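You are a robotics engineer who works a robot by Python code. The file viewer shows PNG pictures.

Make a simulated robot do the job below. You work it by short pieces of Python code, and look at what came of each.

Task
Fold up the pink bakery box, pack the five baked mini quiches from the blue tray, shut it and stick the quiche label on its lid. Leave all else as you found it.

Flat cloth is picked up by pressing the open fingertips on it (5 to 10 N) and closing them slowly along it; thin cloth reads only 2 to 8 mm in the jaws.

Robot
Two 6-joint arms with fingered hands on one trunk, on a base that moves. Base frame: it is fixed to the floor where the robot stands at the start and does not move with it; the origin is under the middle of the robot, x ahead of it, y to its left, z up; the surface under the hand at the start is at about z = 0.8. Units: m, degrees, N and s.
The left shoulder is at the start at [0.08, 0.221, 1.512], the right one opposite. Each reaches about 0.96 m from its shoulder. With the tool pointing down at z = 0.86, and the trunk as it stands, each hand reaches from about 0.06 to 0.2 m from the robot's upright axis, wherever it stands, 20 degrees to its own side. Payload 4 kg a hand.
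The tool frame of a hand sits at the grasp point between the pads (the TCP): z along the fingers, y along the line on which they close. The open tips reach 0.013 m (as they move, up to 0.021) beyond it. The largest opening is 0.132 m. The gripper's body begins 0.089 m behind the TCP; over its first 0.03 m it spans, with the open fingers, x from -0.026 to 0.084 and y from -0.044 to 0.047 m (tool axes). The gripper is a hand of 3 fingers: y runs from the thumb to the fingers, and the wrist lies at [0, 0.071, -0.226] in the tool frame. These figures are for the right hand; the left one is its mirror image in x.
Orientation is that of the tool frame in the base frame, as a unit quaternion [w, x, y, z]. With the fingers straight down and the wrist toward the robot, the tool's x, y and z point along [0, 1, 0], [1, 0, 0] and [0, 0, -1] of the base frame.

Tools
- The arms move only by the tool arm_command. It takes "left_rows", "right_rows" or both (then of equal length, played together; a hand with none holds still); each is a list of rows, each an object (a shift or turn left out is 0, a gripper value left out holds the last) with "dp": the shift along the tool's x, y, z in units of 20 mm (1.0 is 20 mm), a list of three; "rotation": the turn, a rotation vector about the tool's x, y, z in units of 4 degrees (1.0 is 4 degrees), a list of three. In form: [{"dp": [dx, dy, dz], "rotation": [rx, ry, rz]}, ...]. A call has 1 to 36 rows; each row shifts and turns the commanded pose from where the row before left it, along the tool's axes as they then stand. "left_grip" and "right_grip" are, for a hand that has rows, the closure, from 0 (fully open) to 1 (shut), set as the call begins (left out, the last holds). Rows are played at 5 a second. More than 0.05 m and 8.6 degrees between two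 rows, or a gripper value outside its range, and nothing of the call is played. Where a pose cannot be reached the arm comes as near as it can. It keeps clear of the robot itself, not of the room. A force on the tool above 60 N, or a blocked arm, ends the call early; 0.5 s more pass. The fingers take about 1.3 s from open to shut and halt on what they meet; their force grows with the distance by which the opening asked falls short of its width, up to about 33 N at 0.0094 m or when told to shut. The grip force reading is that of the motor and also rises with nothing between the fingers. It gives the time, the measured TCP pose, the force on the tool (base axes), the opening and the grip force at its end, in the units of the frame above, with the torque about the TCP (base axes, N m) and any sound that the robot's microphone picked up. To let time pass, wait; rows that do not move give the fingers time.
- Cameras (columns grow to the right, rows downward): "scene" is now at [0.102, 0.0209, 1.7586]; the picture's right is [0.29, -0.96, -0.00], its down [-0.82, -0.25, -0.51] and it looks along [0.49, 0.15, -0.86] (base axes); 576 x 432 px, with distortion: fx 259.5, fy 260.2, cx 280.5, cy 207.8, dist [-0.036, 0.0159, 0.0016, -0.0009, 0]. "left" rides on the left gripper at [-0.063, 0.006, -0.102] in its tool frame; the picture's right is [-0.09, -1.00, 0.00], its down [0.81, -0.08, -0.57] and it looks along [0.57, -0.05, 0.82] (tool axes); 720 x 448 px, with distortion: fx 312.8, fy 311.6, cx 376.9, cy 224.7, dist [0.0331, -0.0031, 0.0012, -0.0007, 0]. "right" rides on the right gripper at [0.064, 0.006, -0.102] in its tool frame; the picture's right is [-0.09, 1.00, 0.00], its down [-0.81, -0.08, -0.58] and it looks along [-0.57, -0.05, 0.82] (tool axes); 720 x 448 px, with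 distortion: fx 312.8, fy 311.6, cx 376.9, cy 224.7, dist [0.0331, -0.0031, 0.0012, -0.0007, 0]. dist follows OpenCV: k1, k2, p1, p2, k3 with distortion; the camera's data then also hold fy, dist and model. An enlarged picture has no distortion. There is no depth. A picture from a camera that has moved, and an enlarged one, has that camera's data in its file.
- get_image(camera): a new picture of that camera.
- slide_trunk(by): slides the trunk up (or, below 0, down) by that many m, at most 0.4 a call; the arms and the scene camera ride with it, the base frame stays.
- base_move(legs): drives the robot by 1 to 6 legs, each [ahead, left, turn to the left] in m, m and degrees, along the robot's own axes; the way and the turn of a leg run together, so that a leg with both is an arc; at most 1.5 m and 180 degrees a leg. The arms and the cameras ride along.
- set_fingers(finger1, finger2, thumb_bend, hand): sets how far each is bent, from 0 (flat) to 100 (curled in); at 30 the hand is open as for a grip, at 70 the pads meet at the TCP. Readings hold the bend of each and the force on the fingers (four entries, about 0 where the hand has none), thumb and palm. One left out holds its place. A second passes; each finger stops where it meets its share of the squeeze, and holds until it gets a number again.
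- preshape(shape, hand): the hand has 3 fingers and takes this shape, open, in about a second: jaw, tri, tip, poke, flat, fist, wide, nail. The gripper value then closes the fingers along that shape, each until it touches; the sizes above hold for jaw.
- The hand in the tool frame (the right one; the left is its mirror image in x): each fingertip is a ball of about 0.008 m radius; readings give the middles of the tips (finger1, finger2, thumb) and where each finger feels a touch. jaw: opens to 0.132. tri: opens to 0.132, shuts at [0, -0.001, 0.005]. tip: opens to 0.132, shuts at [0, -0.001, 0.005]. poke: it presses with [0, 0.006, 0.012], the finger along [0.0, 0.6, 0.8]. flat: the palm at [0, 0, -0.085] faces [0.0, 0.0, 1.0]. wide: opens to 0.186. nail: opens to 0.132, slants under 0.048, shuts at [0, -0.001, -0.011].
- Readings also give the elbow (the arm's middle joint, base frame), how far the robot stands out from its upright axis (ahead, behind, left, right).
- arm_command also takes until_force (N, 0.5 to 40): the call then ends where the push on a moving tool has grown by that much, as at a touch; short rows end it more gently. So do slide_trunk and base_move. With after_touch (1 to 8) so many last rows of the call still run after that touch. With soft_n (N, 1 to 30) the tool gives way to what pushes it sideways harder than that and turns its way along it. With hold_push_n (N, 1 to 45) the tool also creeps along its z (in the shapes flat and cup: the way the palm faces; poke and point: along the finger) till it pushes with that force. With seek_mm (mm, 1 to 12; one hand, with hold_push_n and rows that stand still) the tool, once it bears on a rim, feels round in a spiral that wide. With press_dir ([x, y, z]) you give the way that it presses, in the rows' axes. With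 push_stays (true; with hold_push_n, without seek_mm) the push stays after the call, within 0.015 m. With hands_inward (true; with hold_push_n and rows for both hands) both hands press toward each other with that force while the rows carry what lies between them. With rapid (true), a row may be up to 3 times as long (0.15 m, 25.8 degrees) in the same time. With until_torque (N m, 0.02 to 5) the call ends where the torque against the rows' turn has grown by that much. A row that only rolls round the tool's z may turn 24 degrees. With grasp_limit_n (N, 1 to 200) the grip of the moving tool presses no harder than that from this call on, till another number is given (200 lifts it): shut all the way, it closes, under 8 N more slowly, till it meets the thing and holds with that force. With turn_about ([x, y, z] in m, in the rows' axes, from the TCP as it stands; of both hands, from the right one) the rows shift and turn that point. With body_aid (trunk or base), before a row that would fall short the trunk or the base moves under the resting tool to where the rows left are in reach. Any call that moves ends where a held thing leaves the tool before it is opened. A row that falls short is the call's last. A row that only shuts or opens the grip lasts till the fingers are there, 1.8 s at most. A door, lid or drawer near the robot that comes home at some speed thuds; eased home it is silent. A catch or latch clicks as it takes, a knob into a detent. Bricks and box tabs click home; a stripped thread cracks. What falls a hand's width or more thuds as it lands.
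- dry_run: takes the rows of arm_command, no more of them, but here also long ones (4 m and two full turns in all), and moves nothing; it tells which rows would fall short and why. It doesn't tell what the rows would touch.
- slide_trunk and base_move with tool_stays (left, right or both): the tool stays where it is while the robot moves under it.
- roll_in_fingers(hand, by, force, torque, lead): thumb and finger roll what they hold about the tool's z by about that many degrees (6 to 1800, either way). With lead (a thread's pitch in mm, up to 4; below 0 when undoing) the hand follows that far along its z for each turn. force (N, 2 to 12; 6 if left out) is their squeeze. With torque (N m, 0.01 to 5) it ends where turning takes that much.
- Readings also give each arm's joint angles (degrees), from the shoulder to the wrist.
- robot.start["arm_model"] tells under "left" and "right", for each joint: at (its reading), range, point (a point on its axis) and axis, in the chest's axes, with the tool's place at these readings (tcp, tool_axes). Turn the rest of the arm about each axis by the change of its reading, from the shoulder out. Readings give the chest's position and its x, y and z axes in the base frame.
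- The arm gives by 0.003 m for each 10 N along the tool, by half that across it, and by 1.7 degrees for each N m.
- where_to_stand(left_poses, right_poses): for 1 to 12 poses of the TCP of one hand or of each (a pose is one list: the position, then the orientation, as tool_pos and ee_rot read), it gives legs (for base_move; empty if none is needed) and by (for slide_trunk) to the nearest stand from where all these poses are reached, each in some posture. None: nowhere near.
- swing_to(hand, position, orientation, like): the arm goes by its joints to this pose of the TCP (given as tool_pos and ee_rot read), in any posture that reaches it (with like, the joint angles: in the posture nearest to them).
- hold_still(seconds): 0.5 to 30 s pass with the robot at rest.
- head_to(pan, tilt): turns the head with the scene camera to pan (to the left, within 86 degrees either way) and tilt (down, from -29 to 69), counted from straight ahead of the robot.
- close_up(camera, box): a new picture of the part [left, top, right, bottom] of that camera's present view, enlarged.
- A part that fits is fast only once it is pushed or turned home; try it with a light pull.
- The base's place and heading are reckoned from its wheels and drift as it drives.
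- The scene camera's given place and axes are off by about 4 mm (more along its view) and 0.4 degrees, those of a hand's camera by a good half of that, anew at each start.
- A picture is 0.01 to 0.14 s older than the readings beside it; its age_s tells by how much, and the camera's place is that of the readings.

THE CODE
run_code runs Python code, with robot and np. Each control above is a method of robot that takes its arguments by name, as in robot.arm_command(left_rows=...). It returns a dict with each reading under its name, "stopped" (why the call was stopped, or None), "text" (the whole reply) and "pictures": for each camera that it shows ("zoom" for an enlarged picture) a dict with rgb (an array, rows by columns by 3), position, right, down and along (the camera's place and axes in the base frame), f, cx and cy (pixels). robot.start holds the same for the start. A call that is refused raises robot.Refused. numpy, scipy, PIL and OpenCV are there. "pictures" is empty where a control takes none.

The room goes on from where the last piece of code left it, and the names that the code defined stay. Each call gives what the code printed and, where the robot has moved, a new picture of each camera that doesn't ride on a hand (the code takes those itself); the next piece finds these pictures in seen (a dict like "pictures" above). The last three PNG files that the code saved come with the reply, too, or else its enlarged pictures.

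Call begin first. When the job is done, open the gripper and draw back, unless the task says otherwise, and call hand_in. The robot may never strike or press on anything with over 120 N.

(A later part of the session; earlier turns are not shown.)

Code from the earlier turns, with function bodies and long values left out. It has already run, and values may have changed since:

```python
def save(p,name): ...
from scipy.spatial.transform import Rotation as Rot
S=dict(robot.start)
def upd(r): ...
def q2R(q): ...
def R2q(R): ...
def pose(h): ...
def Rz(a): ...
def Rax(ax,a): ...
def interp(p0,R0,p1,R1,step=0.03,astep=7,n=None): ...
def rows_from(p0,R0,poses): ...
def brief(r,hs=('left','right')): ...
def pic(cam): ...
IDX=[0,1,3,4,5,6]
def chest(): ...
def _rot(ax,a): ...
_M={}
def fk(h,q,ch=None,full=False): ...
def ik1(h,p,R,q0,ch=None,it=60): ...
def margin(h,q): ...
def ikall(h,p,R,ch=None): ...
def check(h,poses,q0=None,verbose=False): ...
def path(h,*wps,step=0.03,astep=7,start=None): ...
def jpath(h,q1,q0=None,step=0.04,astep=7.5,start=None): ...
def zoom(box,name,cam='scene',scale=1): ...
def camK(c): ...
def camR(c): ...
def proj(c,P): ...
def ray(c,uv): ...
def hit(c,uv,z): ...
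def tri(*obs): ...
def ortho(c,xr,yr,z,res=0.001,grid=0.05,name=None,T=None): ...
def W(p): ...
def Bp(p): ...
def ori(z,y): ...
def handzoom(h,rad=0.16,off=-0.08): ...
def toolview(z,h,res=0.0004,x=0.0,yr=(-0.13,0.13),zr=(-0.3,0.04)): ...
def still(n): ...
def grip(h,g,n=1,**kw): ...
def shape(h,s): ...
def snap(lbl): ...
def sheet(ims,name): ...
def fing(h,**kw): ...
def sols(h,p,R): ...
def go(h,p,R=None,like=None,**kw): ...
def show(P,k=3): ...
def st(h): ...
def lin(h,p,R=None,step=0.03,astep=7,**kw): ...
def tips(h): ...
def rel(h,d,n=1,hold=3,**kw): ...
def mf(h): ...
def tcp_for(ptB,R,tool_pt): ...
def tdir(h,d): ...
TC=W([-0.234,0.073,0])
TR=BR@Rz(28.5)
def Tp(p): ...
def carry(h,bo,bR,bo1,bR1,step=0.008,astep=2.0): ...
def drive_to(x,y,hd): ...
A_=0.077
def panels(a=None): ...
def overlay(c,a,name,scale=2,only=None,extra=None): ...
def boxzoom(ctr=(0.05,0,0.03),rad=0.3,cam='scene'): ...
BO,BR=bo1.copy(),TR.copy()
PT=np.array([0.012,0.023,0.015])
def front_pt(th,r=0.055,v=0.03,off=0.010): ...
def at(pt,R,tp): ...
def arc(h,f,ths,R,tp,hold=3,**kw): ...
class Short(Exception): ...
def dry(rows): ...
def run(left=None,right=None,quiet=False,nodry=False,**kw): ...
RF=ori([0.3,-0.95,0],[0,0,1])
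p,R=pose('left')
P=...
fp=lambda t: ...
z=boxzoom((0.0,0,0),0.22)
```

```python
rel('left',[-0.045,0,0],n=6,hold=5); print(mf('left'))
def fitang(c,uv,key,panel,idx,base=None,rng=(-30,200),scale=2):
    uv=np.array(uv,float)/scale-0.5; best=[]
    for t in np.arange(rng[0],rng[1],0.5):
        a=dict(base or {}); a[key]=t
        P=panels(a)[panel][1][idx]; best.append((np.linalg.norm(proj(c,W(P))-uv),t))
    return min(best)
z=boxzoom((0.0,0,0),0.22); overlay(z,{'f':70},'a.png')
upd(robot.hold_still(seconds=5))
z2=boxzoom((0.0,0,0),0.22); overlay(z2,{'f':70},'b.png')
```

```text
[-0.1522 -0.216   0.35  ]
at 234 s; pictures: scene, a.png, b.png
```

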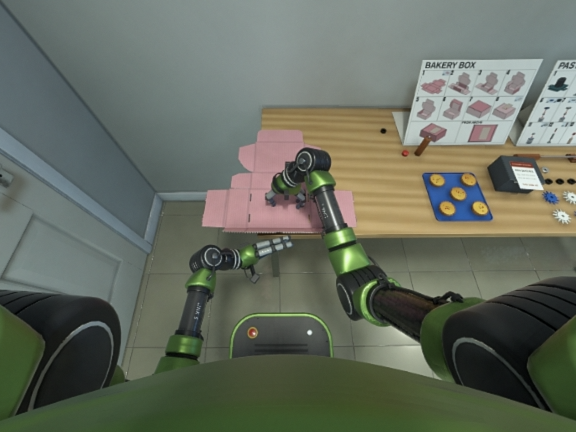

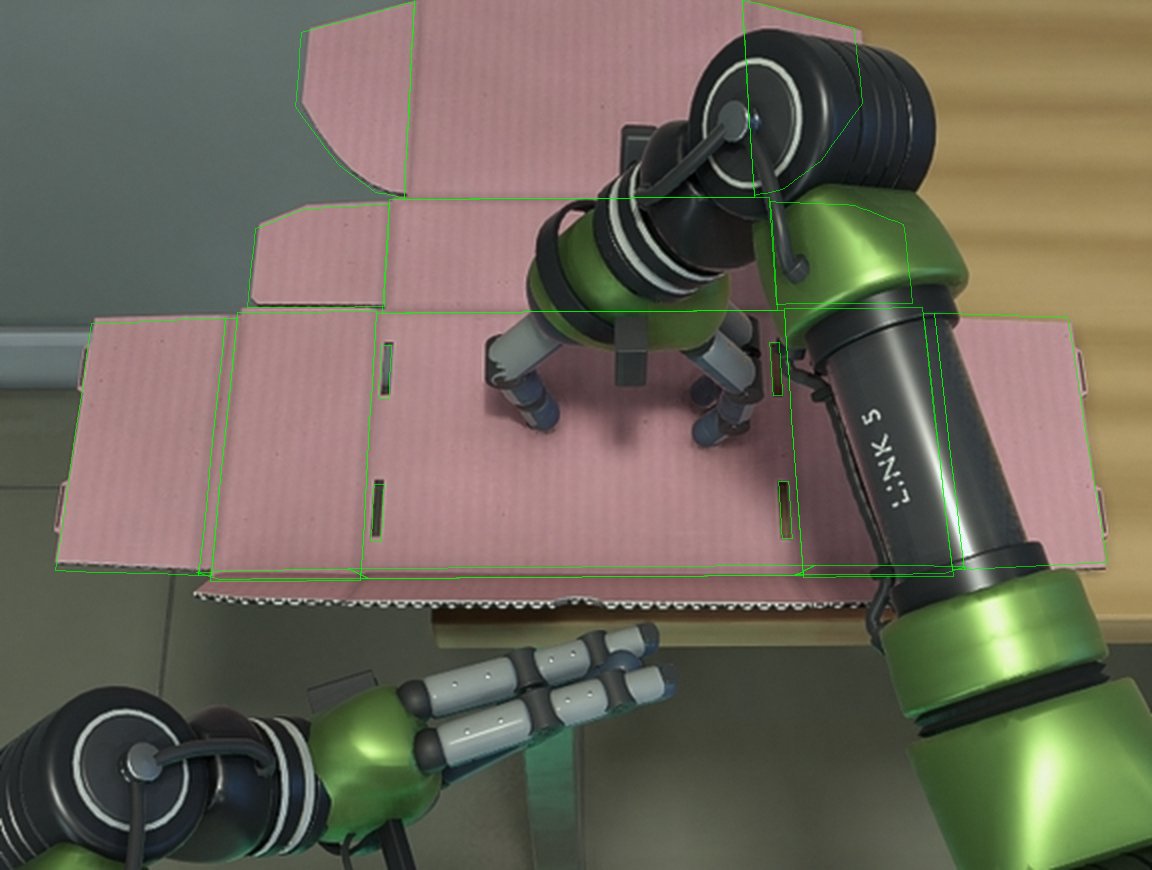

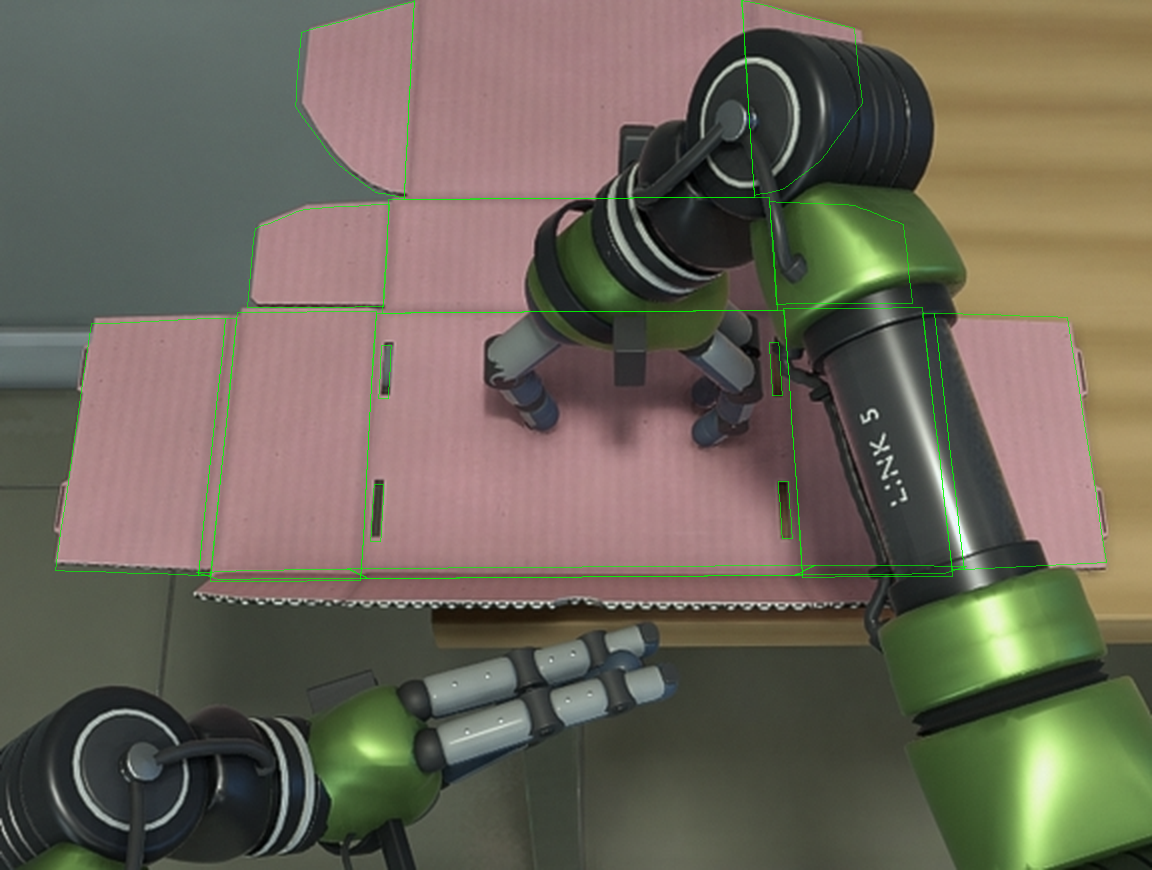

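```python
def fingerpts(shape_,g):
    if shape_=='flat':
        return [(0.030,-0.091),(0.030,-0.039),(0.028,-0.004),(0.023,0.015)],[(-0.030,-0.091),(-0.006,-0.046),(0.008,-0.02),(0.021,0.002)]
    gs=[-0.41,0,0.5,0.9,1.0]
    F=np.array([[(0.067,-0.054),(0.090,-0.029),(0.103,-0.013)],[(0.059,-0.048),(0.071,-0.016),(0.074,0.005)],[(0.056,-0.046),(0.051,-0.012),(0.041,0.005)],[(0.043,-0.041),(0.029,-0.009),(0.012,0.004)],[(0.038,-0.040),(0.021,-0.008),(0.006,0.004)]])
    T=np.array([[(-0.068,-0.056),(-0.088,-0.033),(-0.103,-0.014)],[(-0.060,-0.048),(-0.068,-0.018),(-0.075,0.004)],[(-0.059,-0.047),(-0.050,-0.018),(-0.042,0.004)],[(-0.045,-0.042),(-0.027,-0.017),(-0.012,0.003)],[(-0.039,-0.040),(-0.019,-0.015),(-0.005,0.003)]])
    f=lambda M:[tuple(np.interp(g,gs,M[:,j,k]) for k in(0,1)) for j in range(3)]
    return [(0.030,-0.091)]+f(F),[(-0.030,-0.091)]+f(T)
def handspheres(h,shape_='jaw',g=0.9,gt=None):
    sx=1 if h=='right' else -1; out=[]
    Fp,Tp_=fingerpts(shape_,g)
    if gt is not None: Tp_=fingerpts(shape_,gt)[1]
    for nm,xs,pts,r in(('fin',(0.012,-0.012),Fp,0.009),('thb',(0,),Tp_,0.0098)):
        for x in xs:
            for j in range(3):
                for t in np.linspace(0,1,5)[:-1]:
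                    y,z=np.array(pts[j])*(1-t)+np.array(pts[j+1])*t; out.append((nm+str(j),[x,y,z],r if j<2 else 0.008))
            out.append(('tip'+nm,[x,*pts[3]],0.008))
    for y in(-0.02,0,0.02):
        for z in(-0.113,-0.125): out.append(('palm',[0,y,z],0.028))
    for t in np.linspace(0,1,4): out.append(('neck',[0,0.005+0.045*t,-0.145-0.055*t],0.033))
    out.append(('wrist',[0,0.071,-0.226],0.058))
    out+= [('cam',[sx*0.07,0.006,-0.113],0.019),('cam',[sx*0.045,0.006,-0.125],0.012),('cable',[sx*0.06,0.02,-0.16],0.015),('brk',[-sx*0.042,0.0,-0.115],0.013),('brk',[-sx*0.042,0.0,-0.135],0.013)]
    return [o[0] for o in out],np.array([o[1] for o in out]),np.array([o[2] for o in out])
def spheres(h,p,R,q=None,**k):
    n,c,r=handspheres(h,**k); c=c@R.T+p
    if q is not None:
        _,_,pts,_=fk(h,q,None,True); el,wr=pts[2],pts[4]
        ex=[el+(wr-el)*t for t in np.linspace(0,0.9,8)]
        n=n+['fore']*8; c=np.vstack([c,ex]); r=np.r_[r,[0.065,0.06,0.055,0.05,0.042,0.042,0.045,0.052]]
    return n,(c-BO)@BR,r
def polydist(C,poly):
    nrm=np.cross(poly[1]-poly[0],poly[2]-poly[1]); nrm/=np.linalg.norm(nrm)
    d=(C-poly[0])@nrm; inside=np.ones(len(C),bool); de=np.full(len(C),9.)
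    for a,b in zip(poly,np.roll(poly,-1,0)):
        e=b-a; inside&=(np.cross(e,C-a)@nrm)>=0
        t=np.clip((C-a)@e/(e@e),0,1); de=np.minimum(de,np.linalg.norm(C-a-t[:,None]*e,axis=1))
    return np.where(inside,np.abs(d),de)-0.001
def tabledist(C):
    X=((C@BR.T+BO)-TC)@TR
    d=np.maximum(np.maximum(np.array([0,-2.2,-0.028])-X,X-np.array([0.6,0,0])),0); return np.linalg.norm(d,axis=1)
def clear(h,p,R,a,q=None,other=None,thr=0.008,**k):
    n,C,r=spheres(h,p,R,q,**k); res={}
    def note(nm,d):
        for i in np.where(d<thr)[0]:
            key=(n[i],nm); res[key]=min(res.get(key,9),d[i])
    for nm,(T,poly) in panels(a).items():
        if not nm.startswith('slot'): note(nm,polydist(C,poly)-r)
    note('table',tabledist(C)-r)
    note('wall',0.61-(((C@BR.T+BO)-TC)@TR)[:,0]-r)
    if other is not None:
        n2,C2,r2=other; D=np.linalg.norm(C[:,None]-C2[None],axis=2)-r[:,None]-r2[None]
        for i,j in zip(*np.where(D<max(thr,0.015))):
            key=(n[i],'o-'+n2[j]); res[key]=min(res.get(key,9),D[i,j])
    return ' '.join(f"{k[0]}/{k[1]}:{v*1000:.0f}" for k,v in sorted(res.items(),key=lambda x:x[1])[:10])
def cur(h,**k): return spheres(h,*pose(h),S[h+'_joint angles'],**k)
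def sim(h,P,angs,other=None,thr=0.008,q0=None,**k):
    q=np.array(S[h+'_joint angles'] if q0 is None else q0,float)
    for i,(p,R) in enumerate(P):
        q,e=ik1(h,p,R,q); a=angs[i] if isinstance(angs,list) else angs
        print(i,Bp(p),np.round(q[IDX]).astype(int),'UNREACH' if e>2e-3 else '',clear(h,p,R,a,q,other,thr,**k))
    return q
RJ=ori([0.62,-0.25,-0.75],[0,1,0]); JT=np.array([0,0,0.005])
fp=lambda t:front_pt(t,r=0.058,v=0.025,off=0.011)
ths=[60,75,90,105,120,130,140]
print(sols('left',tcp_for(fp(60),RJ,JT),RJ))
sim('left',[at(fp(t),RJ,JT) for t in ths],[{'f':t} for t in ths],cur('right',g=0.5),g=0.92,q0=[0,-20,0,110,-130,80,0]);
```

```text
[[-19, -27, 0, 123, 52, -55, 74], [-19, -27, 0, 123, -128, 55, -106]]
0 [-0.1186  0.0262  0.0495] [ -19  -27  123 -128   55 -106]  fin2/f:-9 fin1/f:-9 tipfin/f:-8 tipthb/f:3 thb2/f:4
1 [-0.1057  0.0262  0.0579] [ -18  -25  123 -129   58 -105]  fin2/f:-9 tipfin/f:-8 fin1/f:-4 tipthb/f:4 thb2/f:6
2 [-0.0911  0.0262  0.0627] [ -17  -23  123 -129   60 -104]  tipfin/f:-8 fin2/f:-7 fin1/f:0 tipthb/f:5
3 [-0.0757  0.0262  0.0636] [ -16  -21  121 -129   61 -104]  tipfin/f:-6 fin2/f:-5 fin1/f:5 tipthb/f:6
4 [-0.0606  0.0262  0.0605] [ -15  -18  119 -128   62 -105]  tipfin/f:-4 fin2/f:-2 tipthb/f:6
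5 [-0.0512  0.0262  0.0562] [ -14  -17  117 -128   62 -105]  tipfin/f:-2 fin2/f:0 tipthb/f:6
6 [-0.0427  0.0262  0.0504] [ -14  -16  115 -127   62 -106]  tipfin/f:0 fin2/f:2 tipthb/f:7
at 234 s; pictures: none, as the robot has not moved
```

```python
def RJf(t,yaw=42):
    pit=np.radians(np.interp(t,[60,130],[5,42])); y=np.radians(yaw)
    return ori([np.cos(pit)*np.cos(y),-np.cos(pit)*np.sin(y),-np.sin(pit)],[0,0,1])
JT=np.array([0.012,0.010,0.004])
fp=lambda t:front_pt(t,r=0.057,v=-0.0,off=0.010)
ths=[45,60,75,90,105,120,130,140]
P=[at(fp(t),RJf(t),JT) for t in ths]
sim('left',P,[{'f':max(t,57)} for t in ths],cur('right',g=0.5),g=0.92)
P0=path('left',at([-0.16,0.03,0.06],RJf(45),JT))
print(dry({'left':rows_from(*pose('left'),P0+P)}))
```

```text
0 [-0.136  -0.0057  0.0246] [ -29  -32  111 -164   36  158]  
1 [-0.1258 -0.0057  0.0358] [ -27  -31  112 -163   39  156]  fin2/f:-1 tipfin/f:1 fin1/f:5
2 [-0.114  -0.0048  0.0446] [ -26  -28  117 -164   54  161] UNREACH tipfin/f:1 fin2/f:1 fin1/f:8
3 [-0.1005 -0.004   0.0501] [ -25  -24  120 -164   68  163] UNREACH tipfin/f:1 fin2/f:2
4 [-0.0861 -0.0033  0.0518] [ -25  -19  121 -164   82  164] UNREACH tipfin/f:1 fin2/f:3
5 [-0.072  -0.0028  0.0497] [ -25  -12  119 -164   94  164] UNREACH tipfin/f:1 fin2/f:4
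6 [-0.0632 -0.0025  0.0463] [ -25   -8  117 -164  101  164] UNREACH tipfin/f:1 fin2/f:4 tipthb/f:6
7 [-0.055  -0.0025  0.0405] [ -25   -7  115 -164  100  164] UNREACH tipfin/f:1 tipthb/f:2 fin2/f:5 thb2/f:5
left hand would fall short: row 8, 9, 10, 11, 12, 13 (row 8: joint 4 at its end (1 is at the shoulder); short by 0.007 m and 4.0 degrees; another posture of the arm reaches the last pose; with body_aid the robot looks for a place from which the rows are in reach)
left fingertips at the last pose, as now bent (base frame): [[0.47, 0.7, 0.847], [0.481, 0.722, 0.842], [0.468, 0.717, 0.854]]
at 234 s; pictures: scene
```

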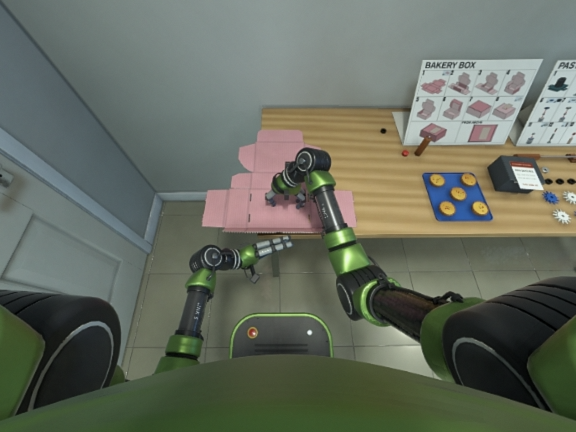

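```python
for yaw in (55,60):
    Rf=lambda t:RJf(t,yaw)
    fp=lambda t:front_pt(t,r=0.057,v=0.0,off=0.010)
    P=[at(fp(t),Rf(t),JT) for t in ths]
    sim('left',P,[{'f':max(t,57)} for t in ths],cur('right',g=0.5),g=0.92)
    P0=path('left',at([-0.16,0.03,0.06],Rf(45),JT))
    print(dry({'left':rows_from(*pose('left'),P0+P)}))
```

```text
0 [-0.137  -0.0029  0.0246] [ -13  -29  109 -142   50  122]  fin2/f:8
1 [-0.1268 -0.0029  0.0358] [ -12  -28  110 -143   53  123]  fin2/f:-2 tipfin/f:1 fin1/f:1
2 [-0.1148 -0.0019  0.0446] [ -14  -25  115 -154   63  133]  fin2/f:1 tipfin/f:1 fin1/f:5
3 [-0.101  -0.0009  0.0501] [ -16  -21  118 -161   74  140]  tipfin/f:1 fin2/f:2
4 [-0.0865 -0.0001  0.0518] [ -18  -16  119 -164   85  144] UNREACH tipfin/f:1 fin2/f:3
5 [-0.0723  0.0006  0.0497] [ -19  -11  117 -164   96  146] UNREACH tipfin/f:1 fin2/f:4
6 [-0.0634  0.001   0.0463] [ -20   -7  115 -164  102  147] UNREACH tipfin/f:1 fin2/f:4 tipthb/f:6
7 [-0.0551  0.001   0.0405] [ -20   -6  113 -164  101  147] UNREACH tipfin/f:1 tipthb/f:1 thb2/f:4 fin2/f:5
left hand would fall short: row 8, 9, 10, 11 (row 8: joint 4 at its end (1 is at the shoulder); short by 0.007 m and 4.0 degrees; another posture of the arm reaches the last pose; with body_aid the robot looks for a place from which the rows are in reach)
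left fingertips at the last pose, as now bent (base frame): [[0.464, 0.701, 0.847], [0.48, 0.72, 0.842], [0.465, 0.718, 0.854]]
0 [-0.1372 -0.0018  0.0246] [  -9  -27  108 -139   57  114]  fin2/f:7 fin1/f:8
1 [-0.127  -0.0018  0.0358] [  -8  -26  109 -140   59  115]  fin2/f:-3 fin1/f:0 tipfin/f:1
2 [-0.1149 -0.0007  0.0446] [ -11  -23  114 -150   68  125]  fin2/f:0 tipfin/f:1 fin1/f:4
3 [-0.101   0.0003  0.0501] [ -13  -20  117 -159   77  132]  tipfin/f:1 fin2/f:2
4 [-0.0865  0.0012  0.0518] [ -15  -15  117 -164   87  137] UNREACH tipfin/f:1 fin2/f:3
5 [-0.0721  0.002   0.0497] [ -17   -9  116 -164   97  140] UNREACH tipfin/f:1 fin2/f:4 tipthb/f:8
6 [-0.0632  0.0024  0.0463] [ -19   -6  114 -164  103  141] UNREACH tipfin/f:1 fin2/f:4 tipthb/f:5 thb2/f:8
7 [-0.055   0.0024  0.0405] [ -18   -5  112 -164  102  140] UNREACH tipthb/f:1 tipfin/f:1 thb2/f:4 fin2/f:5
left hand would fall short: row 8, 9, 10 (row 8: joint 4 at its end (1 is at the shoulder); short by 0.014 m and 9.0 degrees; another posture of the arm reaches the last pose; with body_aid the robot looks for a place from which the rows are in reach)
left fingertips at the last pose, as now bent (base frame): [[0.461, 0.702, 0.847], [0.478, 0.719, 0.842], [0.464, 0.719, 0.854]]
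at 234 s; pictures: scene
```

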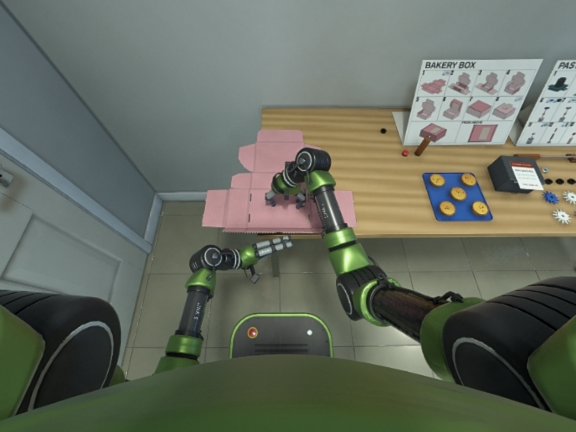

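```python
def oyp(yaw,pit,roll=0):
    "tool z heading yaw (0=+u, 90=+v), pitched down by pit; y up, then rolled about z"
    y=np.radians(yaw); p=np.radians(pit)
    R=ori([np.cos(p)*np.cos(y),np.cos(p)*np.sin(y),-np.sin(p)],[-np.sin(p)*-np.cos(y),np.sin(p)*np.sin(y),np.cos(p)])
    return R@Rax([0,0,1],roll)
for roll in (-30,):
    Rf=lambda t:oyp(-55,np.interp(t,[60,130],[5,30]),roll)
    print(BR.T@Rf(130))
    fp=lambda t:front_pt(t,r=0.057,v=0.0,off=0.010)
    P=[at(fp(t),Rf(t),JT) for t in ths]
    sim('left',P,[{'f':max(t,57)} for t in ths],cur('right',g=0.5),g=0.92)
    P0=path('left',at([-0.16,0.03,0.06],Rf(45),JT))
    print(dry({'left':rows_from(*pose('left'),P0+P)}))
```

```text
[[ 0.566   0.6579  0.4967]
 [ 0.7015 -0.0679 -0.7094]
 [-0.433   0.75   -0.5   ]]
0 [-0.1394 -0.0054  0.0319] [  -6  -25  107 -128   71  134]  fin1/f:3 fin2/f:3
1 [-0.1292 -0.0054  0.0431] [  -6  -24  108 -128   73  135]  fin2/f:-8 fin1/f:-7 tipfin/f:0
2 [-0.1166 -0.0052  0.0516] [  -7  -22  111 -134   78  143]  fin2/f:-5 fin1/f:-3 tipfin/f:0
3 [-0.1022 -0.0051  0.0565] [  -9  -19  113 -139   83  150]  fin2/f:-1 tipfin/f:1 fin1/f:2
4 [-0.0872 -0.005   0.0576] [ -10  -16  114 -144   89  156]  tipfin/f:1 fin2/f:1 fin1/f:7
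5 [-0.0725 -0.0049  0.0548] [ -11  -12  113 -148   94  160]  tipfin/f:1 fin2/f:2
6 [-0.0634 -0.0049  0.0508] [ -12   -9  111 -150   97  162]  tipfin/f:1 fin2/f:3
7 [-0.0551 -0.0049  0.045 ] [ -12   -8  109 -150   96  162]  tipfin/f:1 fin2/f:4 tipthb/f:7
every row is in reach
left fingertips at the last pose, as now bent (base frame): [[0.474, 0.705, 0.859], [0.482, 0.723, 0.845], [0.47, 0.723, 0.859]]
at 234 s; pictures: scene
```

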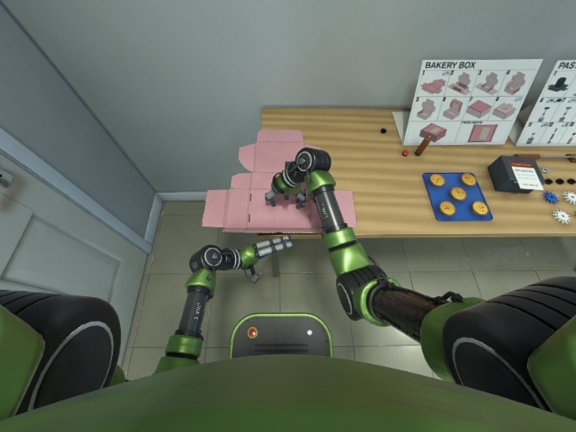

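```python
Rf=lambda t:oyp(-55,np.interp(t,[60,130],[5,30]),np.interp(t,[60,100],[-10,-30]))
fp=lambda t:front_pt(t,r=0.056,v=-0.022,off=0.010)
p,R=pose('left')
run(left=path('left',(p+BR@np.array([-0.015,0.02,0.03]),None),at([-0.16,0.02,0.13],Rf(45),JT)),quiet=True)
shape('left','jaw'); grip('left',0.93); print(S['left_fingertips'])
run(left=path('left',at([-0.15,-0.02,0.04],Rf(45),JT)),quiet=True)
for a,b in((45,90),(90,110),(110,127)):
    arc('left',fp,np.linspace(a,b,8),Rf,JT); print('  right F',BR.T@np.array(S['right_wrist_force']),S['left_fingertips'])
z=boxzoom((0.0,0,0),0.22); overlay(z,{'f':127},'a.png')
arc('left',fp,np.linspace(127,70,8),Rf,JT)
z=boxzoom((0.0,0,0),0.22); overlay(z,{'f':90},'b.png')
```

```text
[[-0.0127, 0.0091, 0.0031], [0.012, 0.007, 0.0039], [-0.0003, -0.0069, 0.0025]]
90.0 None F [-2.9402 -0.5607 -0.55  ] ff [0.1, 2.9, 0.1, 0.0, 0.1, 0.0] [None, [0.0166, 0.0178, 0.0101], None] None
  right F [ 0.8159  0.1196 12.8   ] [[-0.0118, 0.0129, 0.0055], [0.0121, 0.0122, 0.0049], [-0.0005, -0.0132, 0.0035]]
110.0 None F [-3.9523  0.0729  0.01  ] ff [0.1, 3.4, 0.0, 0.0, 0.0, 0.0] [None, [0.0159, 0.0111, 0.0147], None] None
  right F [ 0.9355 -0.6964 13.6   ] [[-0.0118, 0.0129, 0.0055], [0.0123, 0.0127, 0.0054], [-0.0005, -0.0132, 0.0035]]
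127.0 None F [-3.4356 -1.1947  2.61  ] ff [0.0, 4.1, 0.1, 0.1, 0.0, 0.1] [None, [0.0161, 0.0117, 0.0152], None] None
  right F [ 0.2788 -1.2338 13.9   ] [[-0.0118, 0.0129, 0.0055], [0.0123, 0.0127, 0.0054], [-0.0005, -0.0132, 0.0035]]
70.0 None F [ 0.21   -0.1114 -0.26  ] ff [0.0, 0.0, 0.1, 0.0, 0.0, 0.1] None None
at 251 s; pictures: scene, a.png, b.png
```

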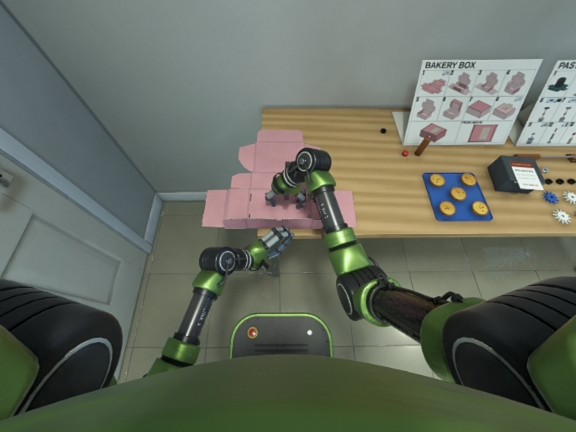

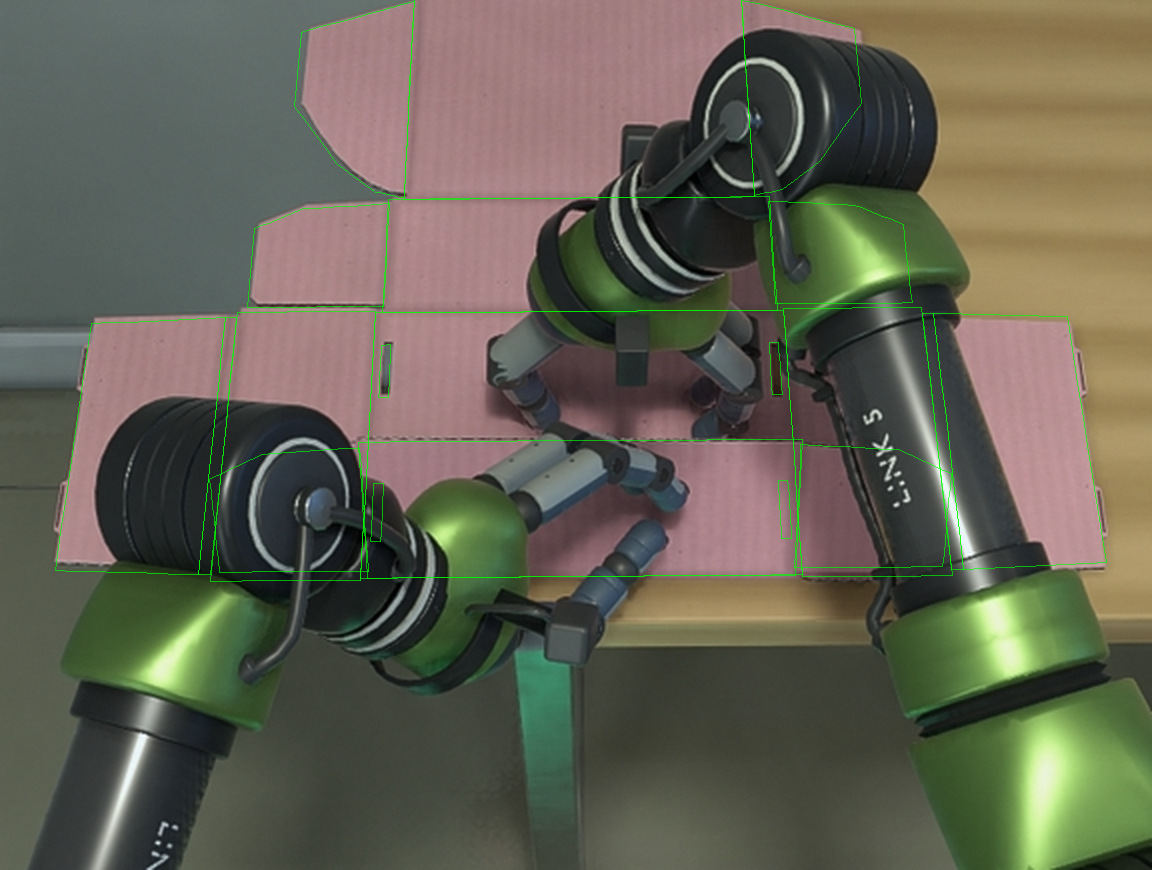

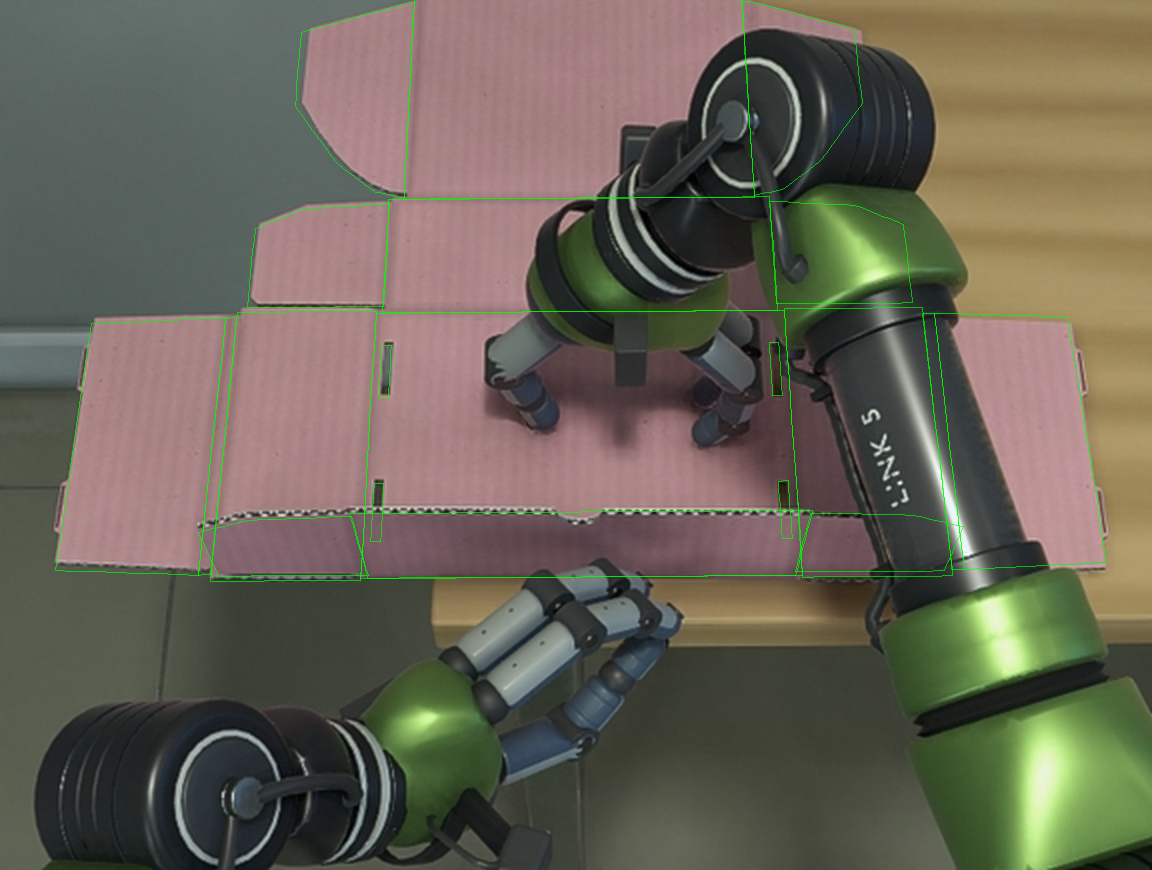

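```python
ANG={'f':92}
def back_pt(th,r=0.058,v=0.09,off=0.010):
    t=np.radians(th); return np.array([A_+r*np.cos(t)+off*np.sin(t),v,0.001+r*np.sin(t)-off*np.cos(t)])
def Rb(t):
    pit=np.radians(np.interp(t,[30,100],[0,25])); yaw=np.radians(np.interp(t,[20,70],[0,-8]))
    return ori([np.sin(yaw),-np.cos(pit),-np.sin(pit)],[-1,0,0])
PTf=np.array([0.012,0.023,0.015])
bp=lambda t:back_pt(t,r=0.060,v=float(np.interp(t,[25,60],[0.092,0.04])))
ths=[-12,0,15,30,45,60,75,90,105,115,125]
ch0=chest(); keep=S['chest position']
S['chest position']=list(ch0[0]+BR@np.array([0.13,0,-0.03]))
P=[at(bp(t),Rb(t),PTf) for t in ths]
sim('left',P,[dict(ANG,b=max(t,0)) for t in ths],None,shape_='flat',q0=[15,10,0,52,-73,70,-43])
# hold-down search for the right hand
rng=np.random.default_rng(0); res=[]
pan=[p for n,(T,p) in panels(dict(ANG,b=125)).items() if n in('f','efR','efL','b','ebR','lid','tuck','dR')]
n_,c_,r_=handspheres('right',g=0.8)
for it in range(4000):
    R=oyp(rng.uniform(20,120),rng.uniform(30,80),rng.uniform(-180,180)); Rb_=BR.T@R
    C=c_@Rb_.T; low=C[:,2]-r_; i=low.argmin()
    if not n_[i].startswith('tip'): continue
    tgt=np.array([rng.uniform(-0.03,0.03),rng.uniform(0.0,0.05),0.002+r_[i]]); p=tgt-C[i]; C=C+p
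    d=min((polydist(C,poly)-r_).min() for poly in pan)
    res.append((d,p,R,tgt,n_[i]))
res.sort(key=lambda x:-x[0])
for d,p,R,tgt,nm in res[:14]:
    print(round(d,3),nm,tgt,'z',BR.T@R[:,2],'y',BR.T@R[:,1],sols('right',p,R))
S['chest position']=keep
```

```text
0 [ 0.1566  0.107  -0.0333] [ 16  16  42 -77  70 -34]  
1 [ 0.16   0.107 -0.021] [ 16  15  47 -78  69 -30]  fin0/ebL:0 fin1/ebL:0 fin2/b:1 tipfin/b:1 fin2/ebL:1 tipfin/ebL:7 fin1/b:7
2 [ 0.1605  0.107  -0.0051] [ 16  13  53 -80  68 -26]  fin0/ebL:-2 fin1/ebL:-2 fin2/ebL:-0 fin2/b:0 tipfin/b:1 fin1/b:7 tipfin/ebL:7
3 [0.1574 0.0989 0.0103] [ 15  11  58 -81  68 -22]  fin1/ebL:-3 fin0/ebL:-3 fin2/b:-1 fin2/ebL:-1 fin1/b:0 tipfin/b:1 tipfin/table:2 fin2/table:6
4 [0.1505 0.0767 0.0257] [ 12   8  69 -89  66 -15]  fin0/ebL:-7 fin1/ebL:-6 fin1/b:-5 palm/ebL:-3 fin2/b:-3 tipfin/b:1 tipfin/table:4 fin2/table:5 fin1/lid:5 fin1/dL:6
5 [0.1402 0.0544 0.0385] [  9   6  78 -97  64  -9]  fin1/b:-6 fin0/ebL:-6 fin0/b:-6 palm/ebL:-4 fin2/b:-3 fin1/lid:-3 fin0/dL:-3 fin1/dL:-1 fin0/lid:0 tipfin/b:1
6 [0.127  0.0546 0.0481] [   9    4   85 -105   66   -3]  fin1/b:-4 fin1/lid:-3 fin2/b:-3 fin0/dL:-3 fin1/dL:-2 fin0/b:-1 fin0/ebL:1 fin0/lid:1 tipfin/b:1 fin2/lid:2
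7 [0.1118 0.0553 0.0541] [   8    1   93 -112   67    1]  fin1/b:-2 fin2/b:-1 fin1/lid:-1 tipfin/b:1 fin2/lid:1 fin1/ebL:2 fin1/dL:2 fin0/dL:2 fin0/ebL:2 fin0/lid:4
8 [0.096  0.0557 0.0556] [   8   -2   98 -116   68    3]  fin2/b:-5 tipfin/b:-5 fin1/b:-4 fin1/lid:2 fin1/ebL:2 fin2/lid:2 tipthb/b:3 fin0/ebL:4 fin0/b:5 thb2/b:8
9 [0.0856 0.0557 0.0537] [   8   -3  100 -116   68    3]  tipfin/b:-8 fin2/b:-8 fin1/b:-6 tipthb/b:2 fin1/ebL:2 fin2/lid:4 fin1/lid:4 fin0/ebL:5 fin0/b:6 thb2/b:7
10 [0.0756 0.0557 0.0499] [   8   -5  101 -116   68    2]  fin2/b:-9 fin1/b:-7 tipfin/b:-7 tipthb/b:1 fin1/ebL:2 fin2/lid:5 thb2/b:5 fin0/ebL:6 fin1/lid:6 fin0/b:7
-0.002 tipfin [0.0061 0.0198 0.01  ] z [ 0.6576  0.3011 -0.6906] y [-0.308   0.944   0.1184] [[-54, -16, 0, 117, -52, -91, -40], [-54, -16, 0, 117, 128, 91, 140]]
-0.002 tipthb [0.007  0.0285 0.01  ] z [ 0.4609  0.6179 -0.6369] y [-0.3747  0.7861  0.4916] [[-45, -19, 0, 122, -27, -78, -46], [-45, -19, 0, 122, 153, 78, 134]]
-0.003 tipthb [0.0112 0.0332 0.01  ] z [ 0.4742  0.55   -0.6875] y [-0.5441  0.797   0.2624] [[-51, -18, 0, 120, -38, -76, -51], [-51, -18, 0, 120, 142, 76, 129]]
-0.005 tipfin [-0.0174  0.0212  0.01  ] z [ 0.5202  0.387  -0.7613] y [-0.568   0.8225  0.03  ] [[-53, -19, 0, 121, -49, -81, -58], [-53, -19, 0, 121, 131, 81, 122]]
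-0.005 tipfin [-0.0066  0.0351  0.01  ] z [ 0.6129  0.3361 -0.7152] y [-0.5178  0.8545 -0.0422] [[-58, -17, 0, 117, -57, -85, -51], [-58, -17, 0, 117, 123, 85, 129]]
-0.005 tipthb [0.0119 0.045  0.01  ] z [ 0.4282  0.6886 -0.5853] y [-0.5769  0.7068  0.4095] [[-45, -21, 0, 120, -29, -65, -52], [-45, -21, 0, 120, 151, 65, 128]]
-0.006 tipthb [0.0075 0.0411 0.01  ] z [ 0.5266  0.3425 -0.7781] y [-0.2415  0.9378  0.2494] [[-57, -8, 0, 114, -42, -101, -41], [-57, -8, 0, 114, 138, 101, 139]]
-0.006 tipfin [-0.0286  0.0253  0.01  ] z [ 0.3173  0.6821 -0.6588] y [-0.941   0.3128 -0.1294] [[-35, -28, 0, 122, -24, -32, -98], [-35, -28, 0, 122, 156, 32, 82]]
-0.006 tipthb [-0.019   0.0192  0.01  ] z [ 0.4913  0.2653 -0.8296] y [-0.1204  0.964   0.2369] [[-58, -9, 0, 117, -40, -110, -39], [-58, -9, 0, 117, 140, 110, 141]]
-0.006 tipthb [-0.0015  0.0125  0.01  ] z [ 0.5091  0.4775 -0.7162] y [-0.2332  0.8774  0.4192] [[-50, -16, 0, 122, -33, -92, -39], [-50, -16, 0, 122, 147, 92, 141]]
-0.006 tipthb [0.0129 0.0366 0.01  ] z [ 0.5856  0.4642 -0.6645] y [-0.1436  0.8663  0.4785] [[-52, -13, 0, 118, -33, -93, -29], [-52, -13, 0, 118, 147, 93, 151]]
-0.006 tipfin [-0.0128  0.048   0.01  ] z [ 0.4892  0.4538 -0.7448] y [-0.5771  0.8087  0.1138] [[-52, -17, 0, 119, -45, -80, -57], [-52, -17, 0, 119, 135, 80, 123]]
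-0.006 tipfin [-0.017   0.0171  0.01  ] z [ 0.5377  0.1993 -0.8192] y [-0.1007  0.9799  0.1723] [[-54, -11, 0, 118, -44, -108, -41], [-54, -11, 0, 118, 136, 108, 139]]
-0.007 tipfin [-0.002   0.0453  0.01  ] z [ 0.6308  0.2401 -0.7379] y [-0.6776  0.6339 -0.373 ] [[-62, -14, 0, 113, -68, -79, -67], [-62, -14, 0, 113, 112, 79, 113]]
at 251 s; pictures: none, as the robot has not moved
```

```python
S['chest position']=list(ch0[0]+BR@np.array([0.11,0,-0.03]))
THB=np.array([0,-0.075,0.004])
for zz,yy in (([0.27,0,-1],[-1,0,0]),([0.27,0.25,-1],[-1,-0.2,0]),([0.25,0.2,-1],[-1,-0.45,0]),([0.3,0.3,-1],[-1,-0.45,0])):
    R=ori(zz,yy); p=tcp_for([0.005,0.025,0.010],R,THB); ss=ikall('right',W(p),R)
    print(zz,yy,[np.round(s).astype(int).tolist() for s in ss]); print('   ',clear('right',W(p),R,dict(ANG,b=125),ss[0],thr=0.02,g=0))
S['chest position']=keep
```

```text
[0.27, 0, -1] [-1, 0, 0] [[-61, -15, 0, 118, -48, -75, -118], [-61, -15, 0, 118, 132, 75, 62]]
    tipthb/base:0 tipthb/table:2 thb2/base:5 palm/f:5 thb2/table:7 thb0/f:8 cam/f:20
[0.27, 0.25, -1] [-1, -0.2, 0] [[-51, -24, 0, 123, -35, -51, -124], [-51, -24, 0, 123, 145, 51, 56]]
    cam/f:-4 tipthb/base:0 palm/f:0 tipthb/table:2 thb2/base:5 thb0/f:6 thb2/table:7 cam/efR:10
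[0.25, 0.2, -1] [-1, -0.45, 0] [[-44, -25, 0, 124, -20, -44, -151], [-44, -25, 0, 124, 160, 44, 29]]
    cam/f:-1 palm/f:-1 tipthb/base:0 tipthb/table:2 thb2/base:5 cam/efR:6 thb2/table:7 thb0/f:10 fin1/table:13 fin2/table:14
[0.3, 0.3, -1] [-1, -0.45, 0] [[-43, -28, 0, 123, -21, -36, -147], [-43, -28, 0, 123, 159, 36, 33]]
    cam/f:-14 cam/efR:-9 palm/f:-6 tipthb/base:0 tipthb/table:2 thb2/base:4 thb0/f:5 thb2/table:6 fin1/table:13 fin2/table:14
at 251 s; pictures: none, as the robot has not moved
```

```python
from contextlib import contextmanager
@contextmanager
def stand(u,v,hd,w):
    k1,k2=S['chest position'],S['chest axes']
    S['chest position']=list(W([u,v,w])); S['chest axes']=(BR@Rz(hd)).T.tolist()
    try: yield
    finally: S['chest position'],S['chest axes']=k1,k2
print(Bp(chest()[0]))
for stn in ((-0.49,0.10,-20,0.53),(-0.52,0.0,-25,0.52)):
  with stand(*stn):
    print(stn,[sols('left',Bp(at(bp(t),Rb(t),PTf)[0]),Rb(t)) for t in (-12,125)])
    for zz,yy in (([0.22,0.05,-1],[-1,0,0]),([0.22,0.1,-1],[-1,-0.45,0]),([0.2,0.15,-1],[-1,-0.7,0])):
        R=ori(zz,yy); p=tcp_for([0.005,0.025,0.010],R,THB); ss=ikall('right',W(p),R)
        print(zz,yy,[np.round(s).astype(int).tolist() for s in ss]); print('   ',clear('right',W(p),R,dict(ANG,b=125),ss[0],thr=0.02,g=0))
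```

```text
[-0.5183 -0.0005  0.5558]
(-0.49, 0.1, -20, 0.53) [[[27, 23, 0, 31, 111, -64, 139], [27, 23, 0, 31, -69, 64, -41]], [[18, 0, 0, 95, -119, 58, 7]]]
[0.22, 0.05, -1] [-1, 0, 0] [[-46, -5, 0, 110, -22, -57, -149], [-46, -5, 0, 110, 158, 57, 31]]
    tipthb/base:-0 tipthb/table:2 thb2/base:5 thb2/table:7 palm/f:8 thb0/f:13 cam/f:18
[0.22, 0.1, -1] [-1, -0.45, 0] [[-34, -7, 0, 111, 11, -51, 167]]
    tipthb/base:0 tipthb/table:2 palm/f:4 thb2/base:5 thb2/table:7 cam/f:12 tipfin/table:14 fin1/table:14 fin2/table:14 thb0/f:15
[0.2, 0.15, -1] [-1, -0.7, 0] [[-28, -6, 0, 109, 27, -56, 148], [-28, -6, 0, 109, -153, 56, -32]]
    tipfin/table:-1 fin1/table:-1 fin2/table:-1 tipthb/base:0 palm/f:2 tipthb/table:2 thb2/base:5 fin0/f:6 thb2/table:7 palm/lid:17
(-0.52, 0.0, -25, 0.52) [[], [[39, 4, 0, 92, -114, 73, 0]]]
[0.22, 0.05, -1] [-1, 0, 0] [[-60, 9, 0, 95, -29, -60, -139], [-60, 9, 0, 95, 151, 60, 41]]
    tipthb/base:-0 tipthb/table:2 thb2/base:5 thb2/table:7 palm/f:8 thb0/f:13 cam/f:18
[0.22, 0.1, -1] [-1, -0.45, 0] []
Traceback (most recent call last):
  File "code53", line 15, in <module>
    print(zz,yy,[np.round(s).astype(int).tolist() for s in ss]); print('   ',clear('right',W(p),R,dict(ANG,b=125),ss[0],thr=0.02,g=0))
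                                                                                                                  ~~^^^
IndexError: list index out of range
at 251 s; pictures: none, as the robot has not moved
```

```python
def chk(h,P,a,other=None,thr=0.012,**k):
    q=np.array(S[h+'_joint angles'],float); bad=[]
    for i,(p,R) in enumerate(P):
        q,e=ik1(h,p,R,q); s=clear(h,p,R,a,q,other,thr,**k)
        if e>2e-3: s='UNREACH '+s
        if s: bad.append(f"{i}/{len(P)} {Bp(p)} {s}")
    return bad,q
P=path('left',(W([-0.15,0.1,0.12]),None),(W([-0.12,0.33,0.15]),oyp(-55,20,0))); print(chk('left',P,ANG,cur('right',g=0.5)))
run(left=P,quiet=True)
rel('right',[0,0,0.03],n=2,hold=0)
P=path('right',(W([0.0,-0.05,0.14]),None),(W([-0.05,-0.2,0.17]),ori([0.1,0.2,-1],[-0.4,-1,0]))); print(chk('right',P,ANG,None,g=0.5))
run(right=P,quiet=True)
t=W([-0.495,0.10,0]); drive_to(t[0],t[1],5.7-20)
upd(robot.slide_trunk(by=-0.025)); print(Bp(chest()[0])); upd(robot.head_to(pan=8,tilt=62))
z=boxzoom((0.08,0,0),0.27); overlay(z,ANG,'a.png'); st('left'); st('right')
```

```text
(['9/13 [-0.1313  0.2438  0.1388] UNREACH ', '10/13 [-0.1275  0.2725  0.1425] UNREACH ', '11/13 [-0.1238  0.3013  0.1462] UNREACH ', '12/13 [-0.12  0.33  0.15] UNREACH '], array([  51.5333,   -3.3694,    0.    ,  119.0399, -146.4095,  115.    ,   89.9937]))
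Traceback (most recent call last):
  File "code54", line 10, in <module>
    run(left=P,quiet=True)
    ~~~^^^^^^^^^^^^^^^^^^^
  File "code40", line 17, in run
    if 'fall short' in t: raise Short(t)
                          ^^^^^^^^^^^^^^
Short: left hand would fall short: row 5, 6, 7, 8, 9, 10, 11, 12, 13 (row 5: the arm would meet the robot's body; short by 0.025 m and 0.0 degrees; the last pose is in reach with the trunk moved by 0.05 m; with body_aid the robot looks for a place from which the rows are in reach)
left fingertips at the last pose, as now bent (base frame): [[0.356, 1.036, 0.96], [0.374, 1.052, 0.96], [0.359, 1.051, 0.936]]
at 251 s; pictures: scene
```

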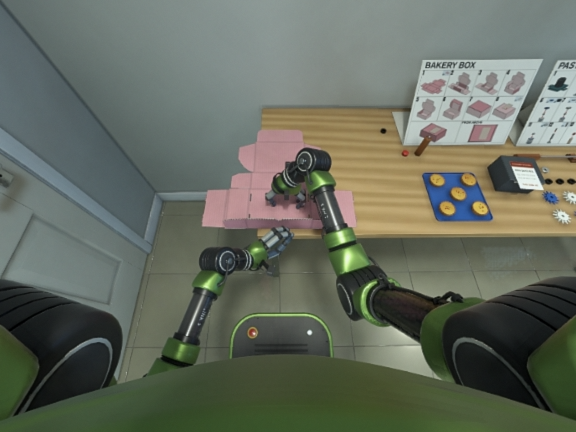

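```python
def mind(h,p,R,pans,q,other,hs):
    n,c,r=hs; c=c@R.T+p
    _,_,pts,_=fk(h,q,None,True); el,wr=pts[2],pts[4]
    c=np.vstack([c,[el+(wr-el)*t for t in np.linspace(0,0.9,8)]]); r=np.r_[r,[0.065,0.06,0.055,0.05,0.042,0.042,0.045,0.052]]
    C=(c-BO)@BR; d=(tabledist(C)-r).min(); X=(c-TC)@TR; d=min(d,(0.61-X[:,0]-r).min(),(0.74-X[:,1]-r).min())
    for lo,hi in OBST:
        d=min(d,(np.linalg.norm(np.maximum(np.maximum(lo-X,X-hi),0),axis=1)-r).min())
    for poly in pans: d=min(d,(polydist(C,poly)-r).min())
    if other is not None: d=min(d,(np.linalg.norm(C[:,None]-other[1][None],axis=2)-r[:,None]-other[2][None]).min()-0.005)
    return d
OBST=[(np.array([0.39,-1.6,0]),np.array([0.62,-0.52,0.34])),(np.array([0.32,-0.62,0]),np.array([0.40,-0.53,0.11])),(np.array([0.04,-0.8,0]),np.array([0.25,-0.58,0.03])),(np.array([0.1,-1.0,0]),np.array([0.29,-0.84,0.1]))]
def elbow_ok(h,q):
    cp,cR=chest(); _,_,pts,_=fk(h,q,None,True); e=cR.T@(pts[2]-cp)
    return not(e[0]<0.03 and abs(e[1])<0.16) and not(e[0]<-0.02 and abs(e[1])<0.2)
def plan(h,goal,a,other=None,like=None,need=0.015,tries=150,seed=0,**k):
    "goal: (p_base,R) or joints"
    q0=np.array(S[h+'_joint angles'],float)
    if len(goal)==2:
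        ss=ikall(h,*goal); q,e=ik1(h,*goal,q0 if like is None else like)
        if e<1e-3: ss.append(q)
        if not ss: raise Short('no IK')
        ref=q0 if like is None else np.array(like); q1=min(ss,key=lambda s:np.abs(s-ref).sum())
    else: q1=np.array(goal,float)
    pans=[p for n,(T,p) in panels(a).items() if not n.startswith('slot')]; hs=handspheres(h,**k)
    dd=lambda q:mind(h,*fk(h,q),pans,q,other,hs)
    d0,d1=dd(q0),dd(q1); rng=np.random.default_rng(seed); r=_M[h]['rng']
    p0,p1=fk(h,q0)[0],fk(h,q1)[0]
    def ok(qa,qb):
        n=max(2,int(np.abs(qb-qa).max()/4))
        for t in np.linspace(0,1,n+1)[1:]:
            q=qa+(qb-qa)*t; p=fk(h,q)[0]
            lim=min(need,d0-0.002+0.15*np.linalg.norm(p-p0),d1-0.002+0.15*np.linalg.norm(p-p1))
            if dd(q)<lim: return False
        return True
    for it in range(tries):
        if it==0: way=[q0,q1]
        else:
            m=1 if it<tries*0.6 else 2; sc=min(1,0.2+it/40)
            way=[q0]+[np.clip(q0+(q1-q0)*(j+1)/(m+1)+sc*rng.normal(size=7)*np.array([20,15,0,18,30,25,30]),r[:,0]+3*(r[:,0]<0),r[:,1]-3*(r[:,1]>0)) for j in range(m)]+[q1]
            for w_ in way: w_[2]=0
        if not all(ok(x,y) for x,y in zip(way,way[1:])): continue
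        P=[]; start=None
        for x,y in zip(way,way[1:]):
            P+=jpath(h,y,q0=x,start=start); start=P[-1]
        if len(goal)==2:
            dp=goal[0]-P[-1][0]; rv=Rot.from_matrix(goal[1]@P[-1][1].T).as_rotvec(); n=len(P)
            P=[(pp+dp*(i+1)/n,Rot.from_rotvec(rv*(i+1)/n).as_matrix()@RR) for i,(pp,RR) in enumerate(P)]
        kk=int(np.ceil(len(P)/36))
        t=dry({h:rows_from(*pose(h),P[::-1][::kk][::-1])})
        if 'fall short' in t: last=t; continue
        print('plan',h,'try',it,'rows',len(P),'q1',np.round(q1[IDX]),'end clearance',round(d1,3)); return P
    raise Short(f'no path d0={d0} d1={d1}')
lin('left',Bp(pose('left')[0])+np.array([-0.015,0,0.06]))
P=plan('left',[25,10,0,100,-110,75,70],ANG,cur('right',g=0.5),g=0.9); show(P)
run(left=P,quiet=True)
rel('right',[0,0,0.03],n=2,hold=0)
P=path('right',(W([0.0,-0.05,0.14]),None),(W([-0.03,-0.2,0.17]),ori([0.1,0.2,-1],[-0.4,-1,0]))); print(chk('right',P,ANG,None,g=0.5))
run(right=P,quiet=True); st('left'); st('right')
```

```text
plan left try 4 rows 11 q1 [  25.   10.  100. -110.   75.   70.] end clearance 0.178
[[-0.0879 -0.0046  0.1364]
 [-0.0268  0.049   0.1854]
 [ 0.0272  0.1179  0.2309]
 [ 0.0778  0.1979  0.2893]]
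([], array([  13.1256,    7.3575,    0.    ,  121.7312, -125.0962,  106.6488,  -54.396 ]))
left B [0.0792 0.1935 0.2883] z [ 0.2871 -0.9157  0.2813] y [-0.7471 -0.0303  0.664 ] F [ 0.9154  0.1096 -0.1   ] w 0.0084 J [24.8, 9.7, 0.0, 100.5, -109.4, 74.8, 69.8] ff [0.0, 0.0, 0.0, 0.0, 0.1, 0.0]
right B [-0.0304 -0.198   0.1707] z [ 0.0973  0.1972 -0.9755] y [-0.3603 -0.9067 -0.2193] F [ 0.6072 -0.9651  0.2   ] w 0.0666 J [12.8, 7.0, 0.0, 122.6, -125.0, 106.5, -53.9] ff [0.0, 0.0, 0.0, 0.0, 0.0, 0.0]
at 259 s; pictures: scene
```

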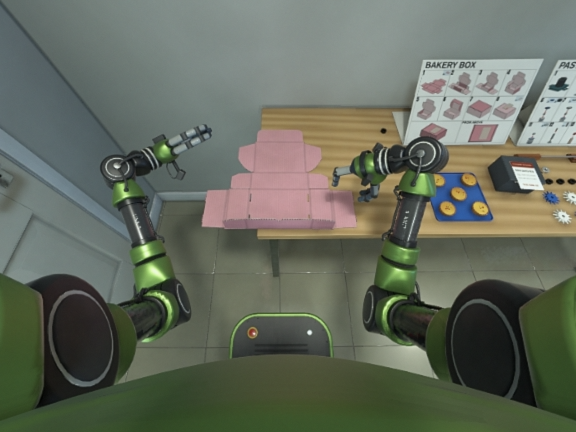

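```python
t=W([-0.495,0.10,0]); drive_to(t[0],t[1],5.7-20)
upd(robot.slide_trunk(by=-0.025)); print(Bp(chest()[0])); upd(robot.head_to(pan=8,tilt=62))
z=boxzoom((0.08,0,0),0.27); overlay(z,ANG,'a.png'); st('left'); st('right')
```

```text
[[0, 0, -19.6], [-0.011758857267397999, 0.10379605383782511, 0]] None [0.0095, 0.7856, -14.7]
[-0.4918  0.099   0.5296]
left B [0.1339 0.0788 0.2655] z [-0.0441 -0.959   0.2798] y [-0.7131  0.2263  0.6635] F [ 0.6667 -0.368   0.4   ] w 0.0084 J [24.8, 9.7, 0.0, 100.4, -109.4, 74.8, 69.7] ff [0.1, 0.0, 0.1, 0.0, 0.0, 0.0]
right B [-0.1025 -0.2537  0.1446] z [ 0.159   0.1495 -0.9759] y [-0.6477 -0.7302 -0.2174] F [-0.4181  0.8457 -0.4   ] w 0.0666 J [12.7, 6.9, 0.0, 122.6, -125.2, 106.5, -53.9] ff [0.0, 0.1, 0.0, 0.0, 0.0, 0.1]
at 264 s; pictures: scene, a.png
```

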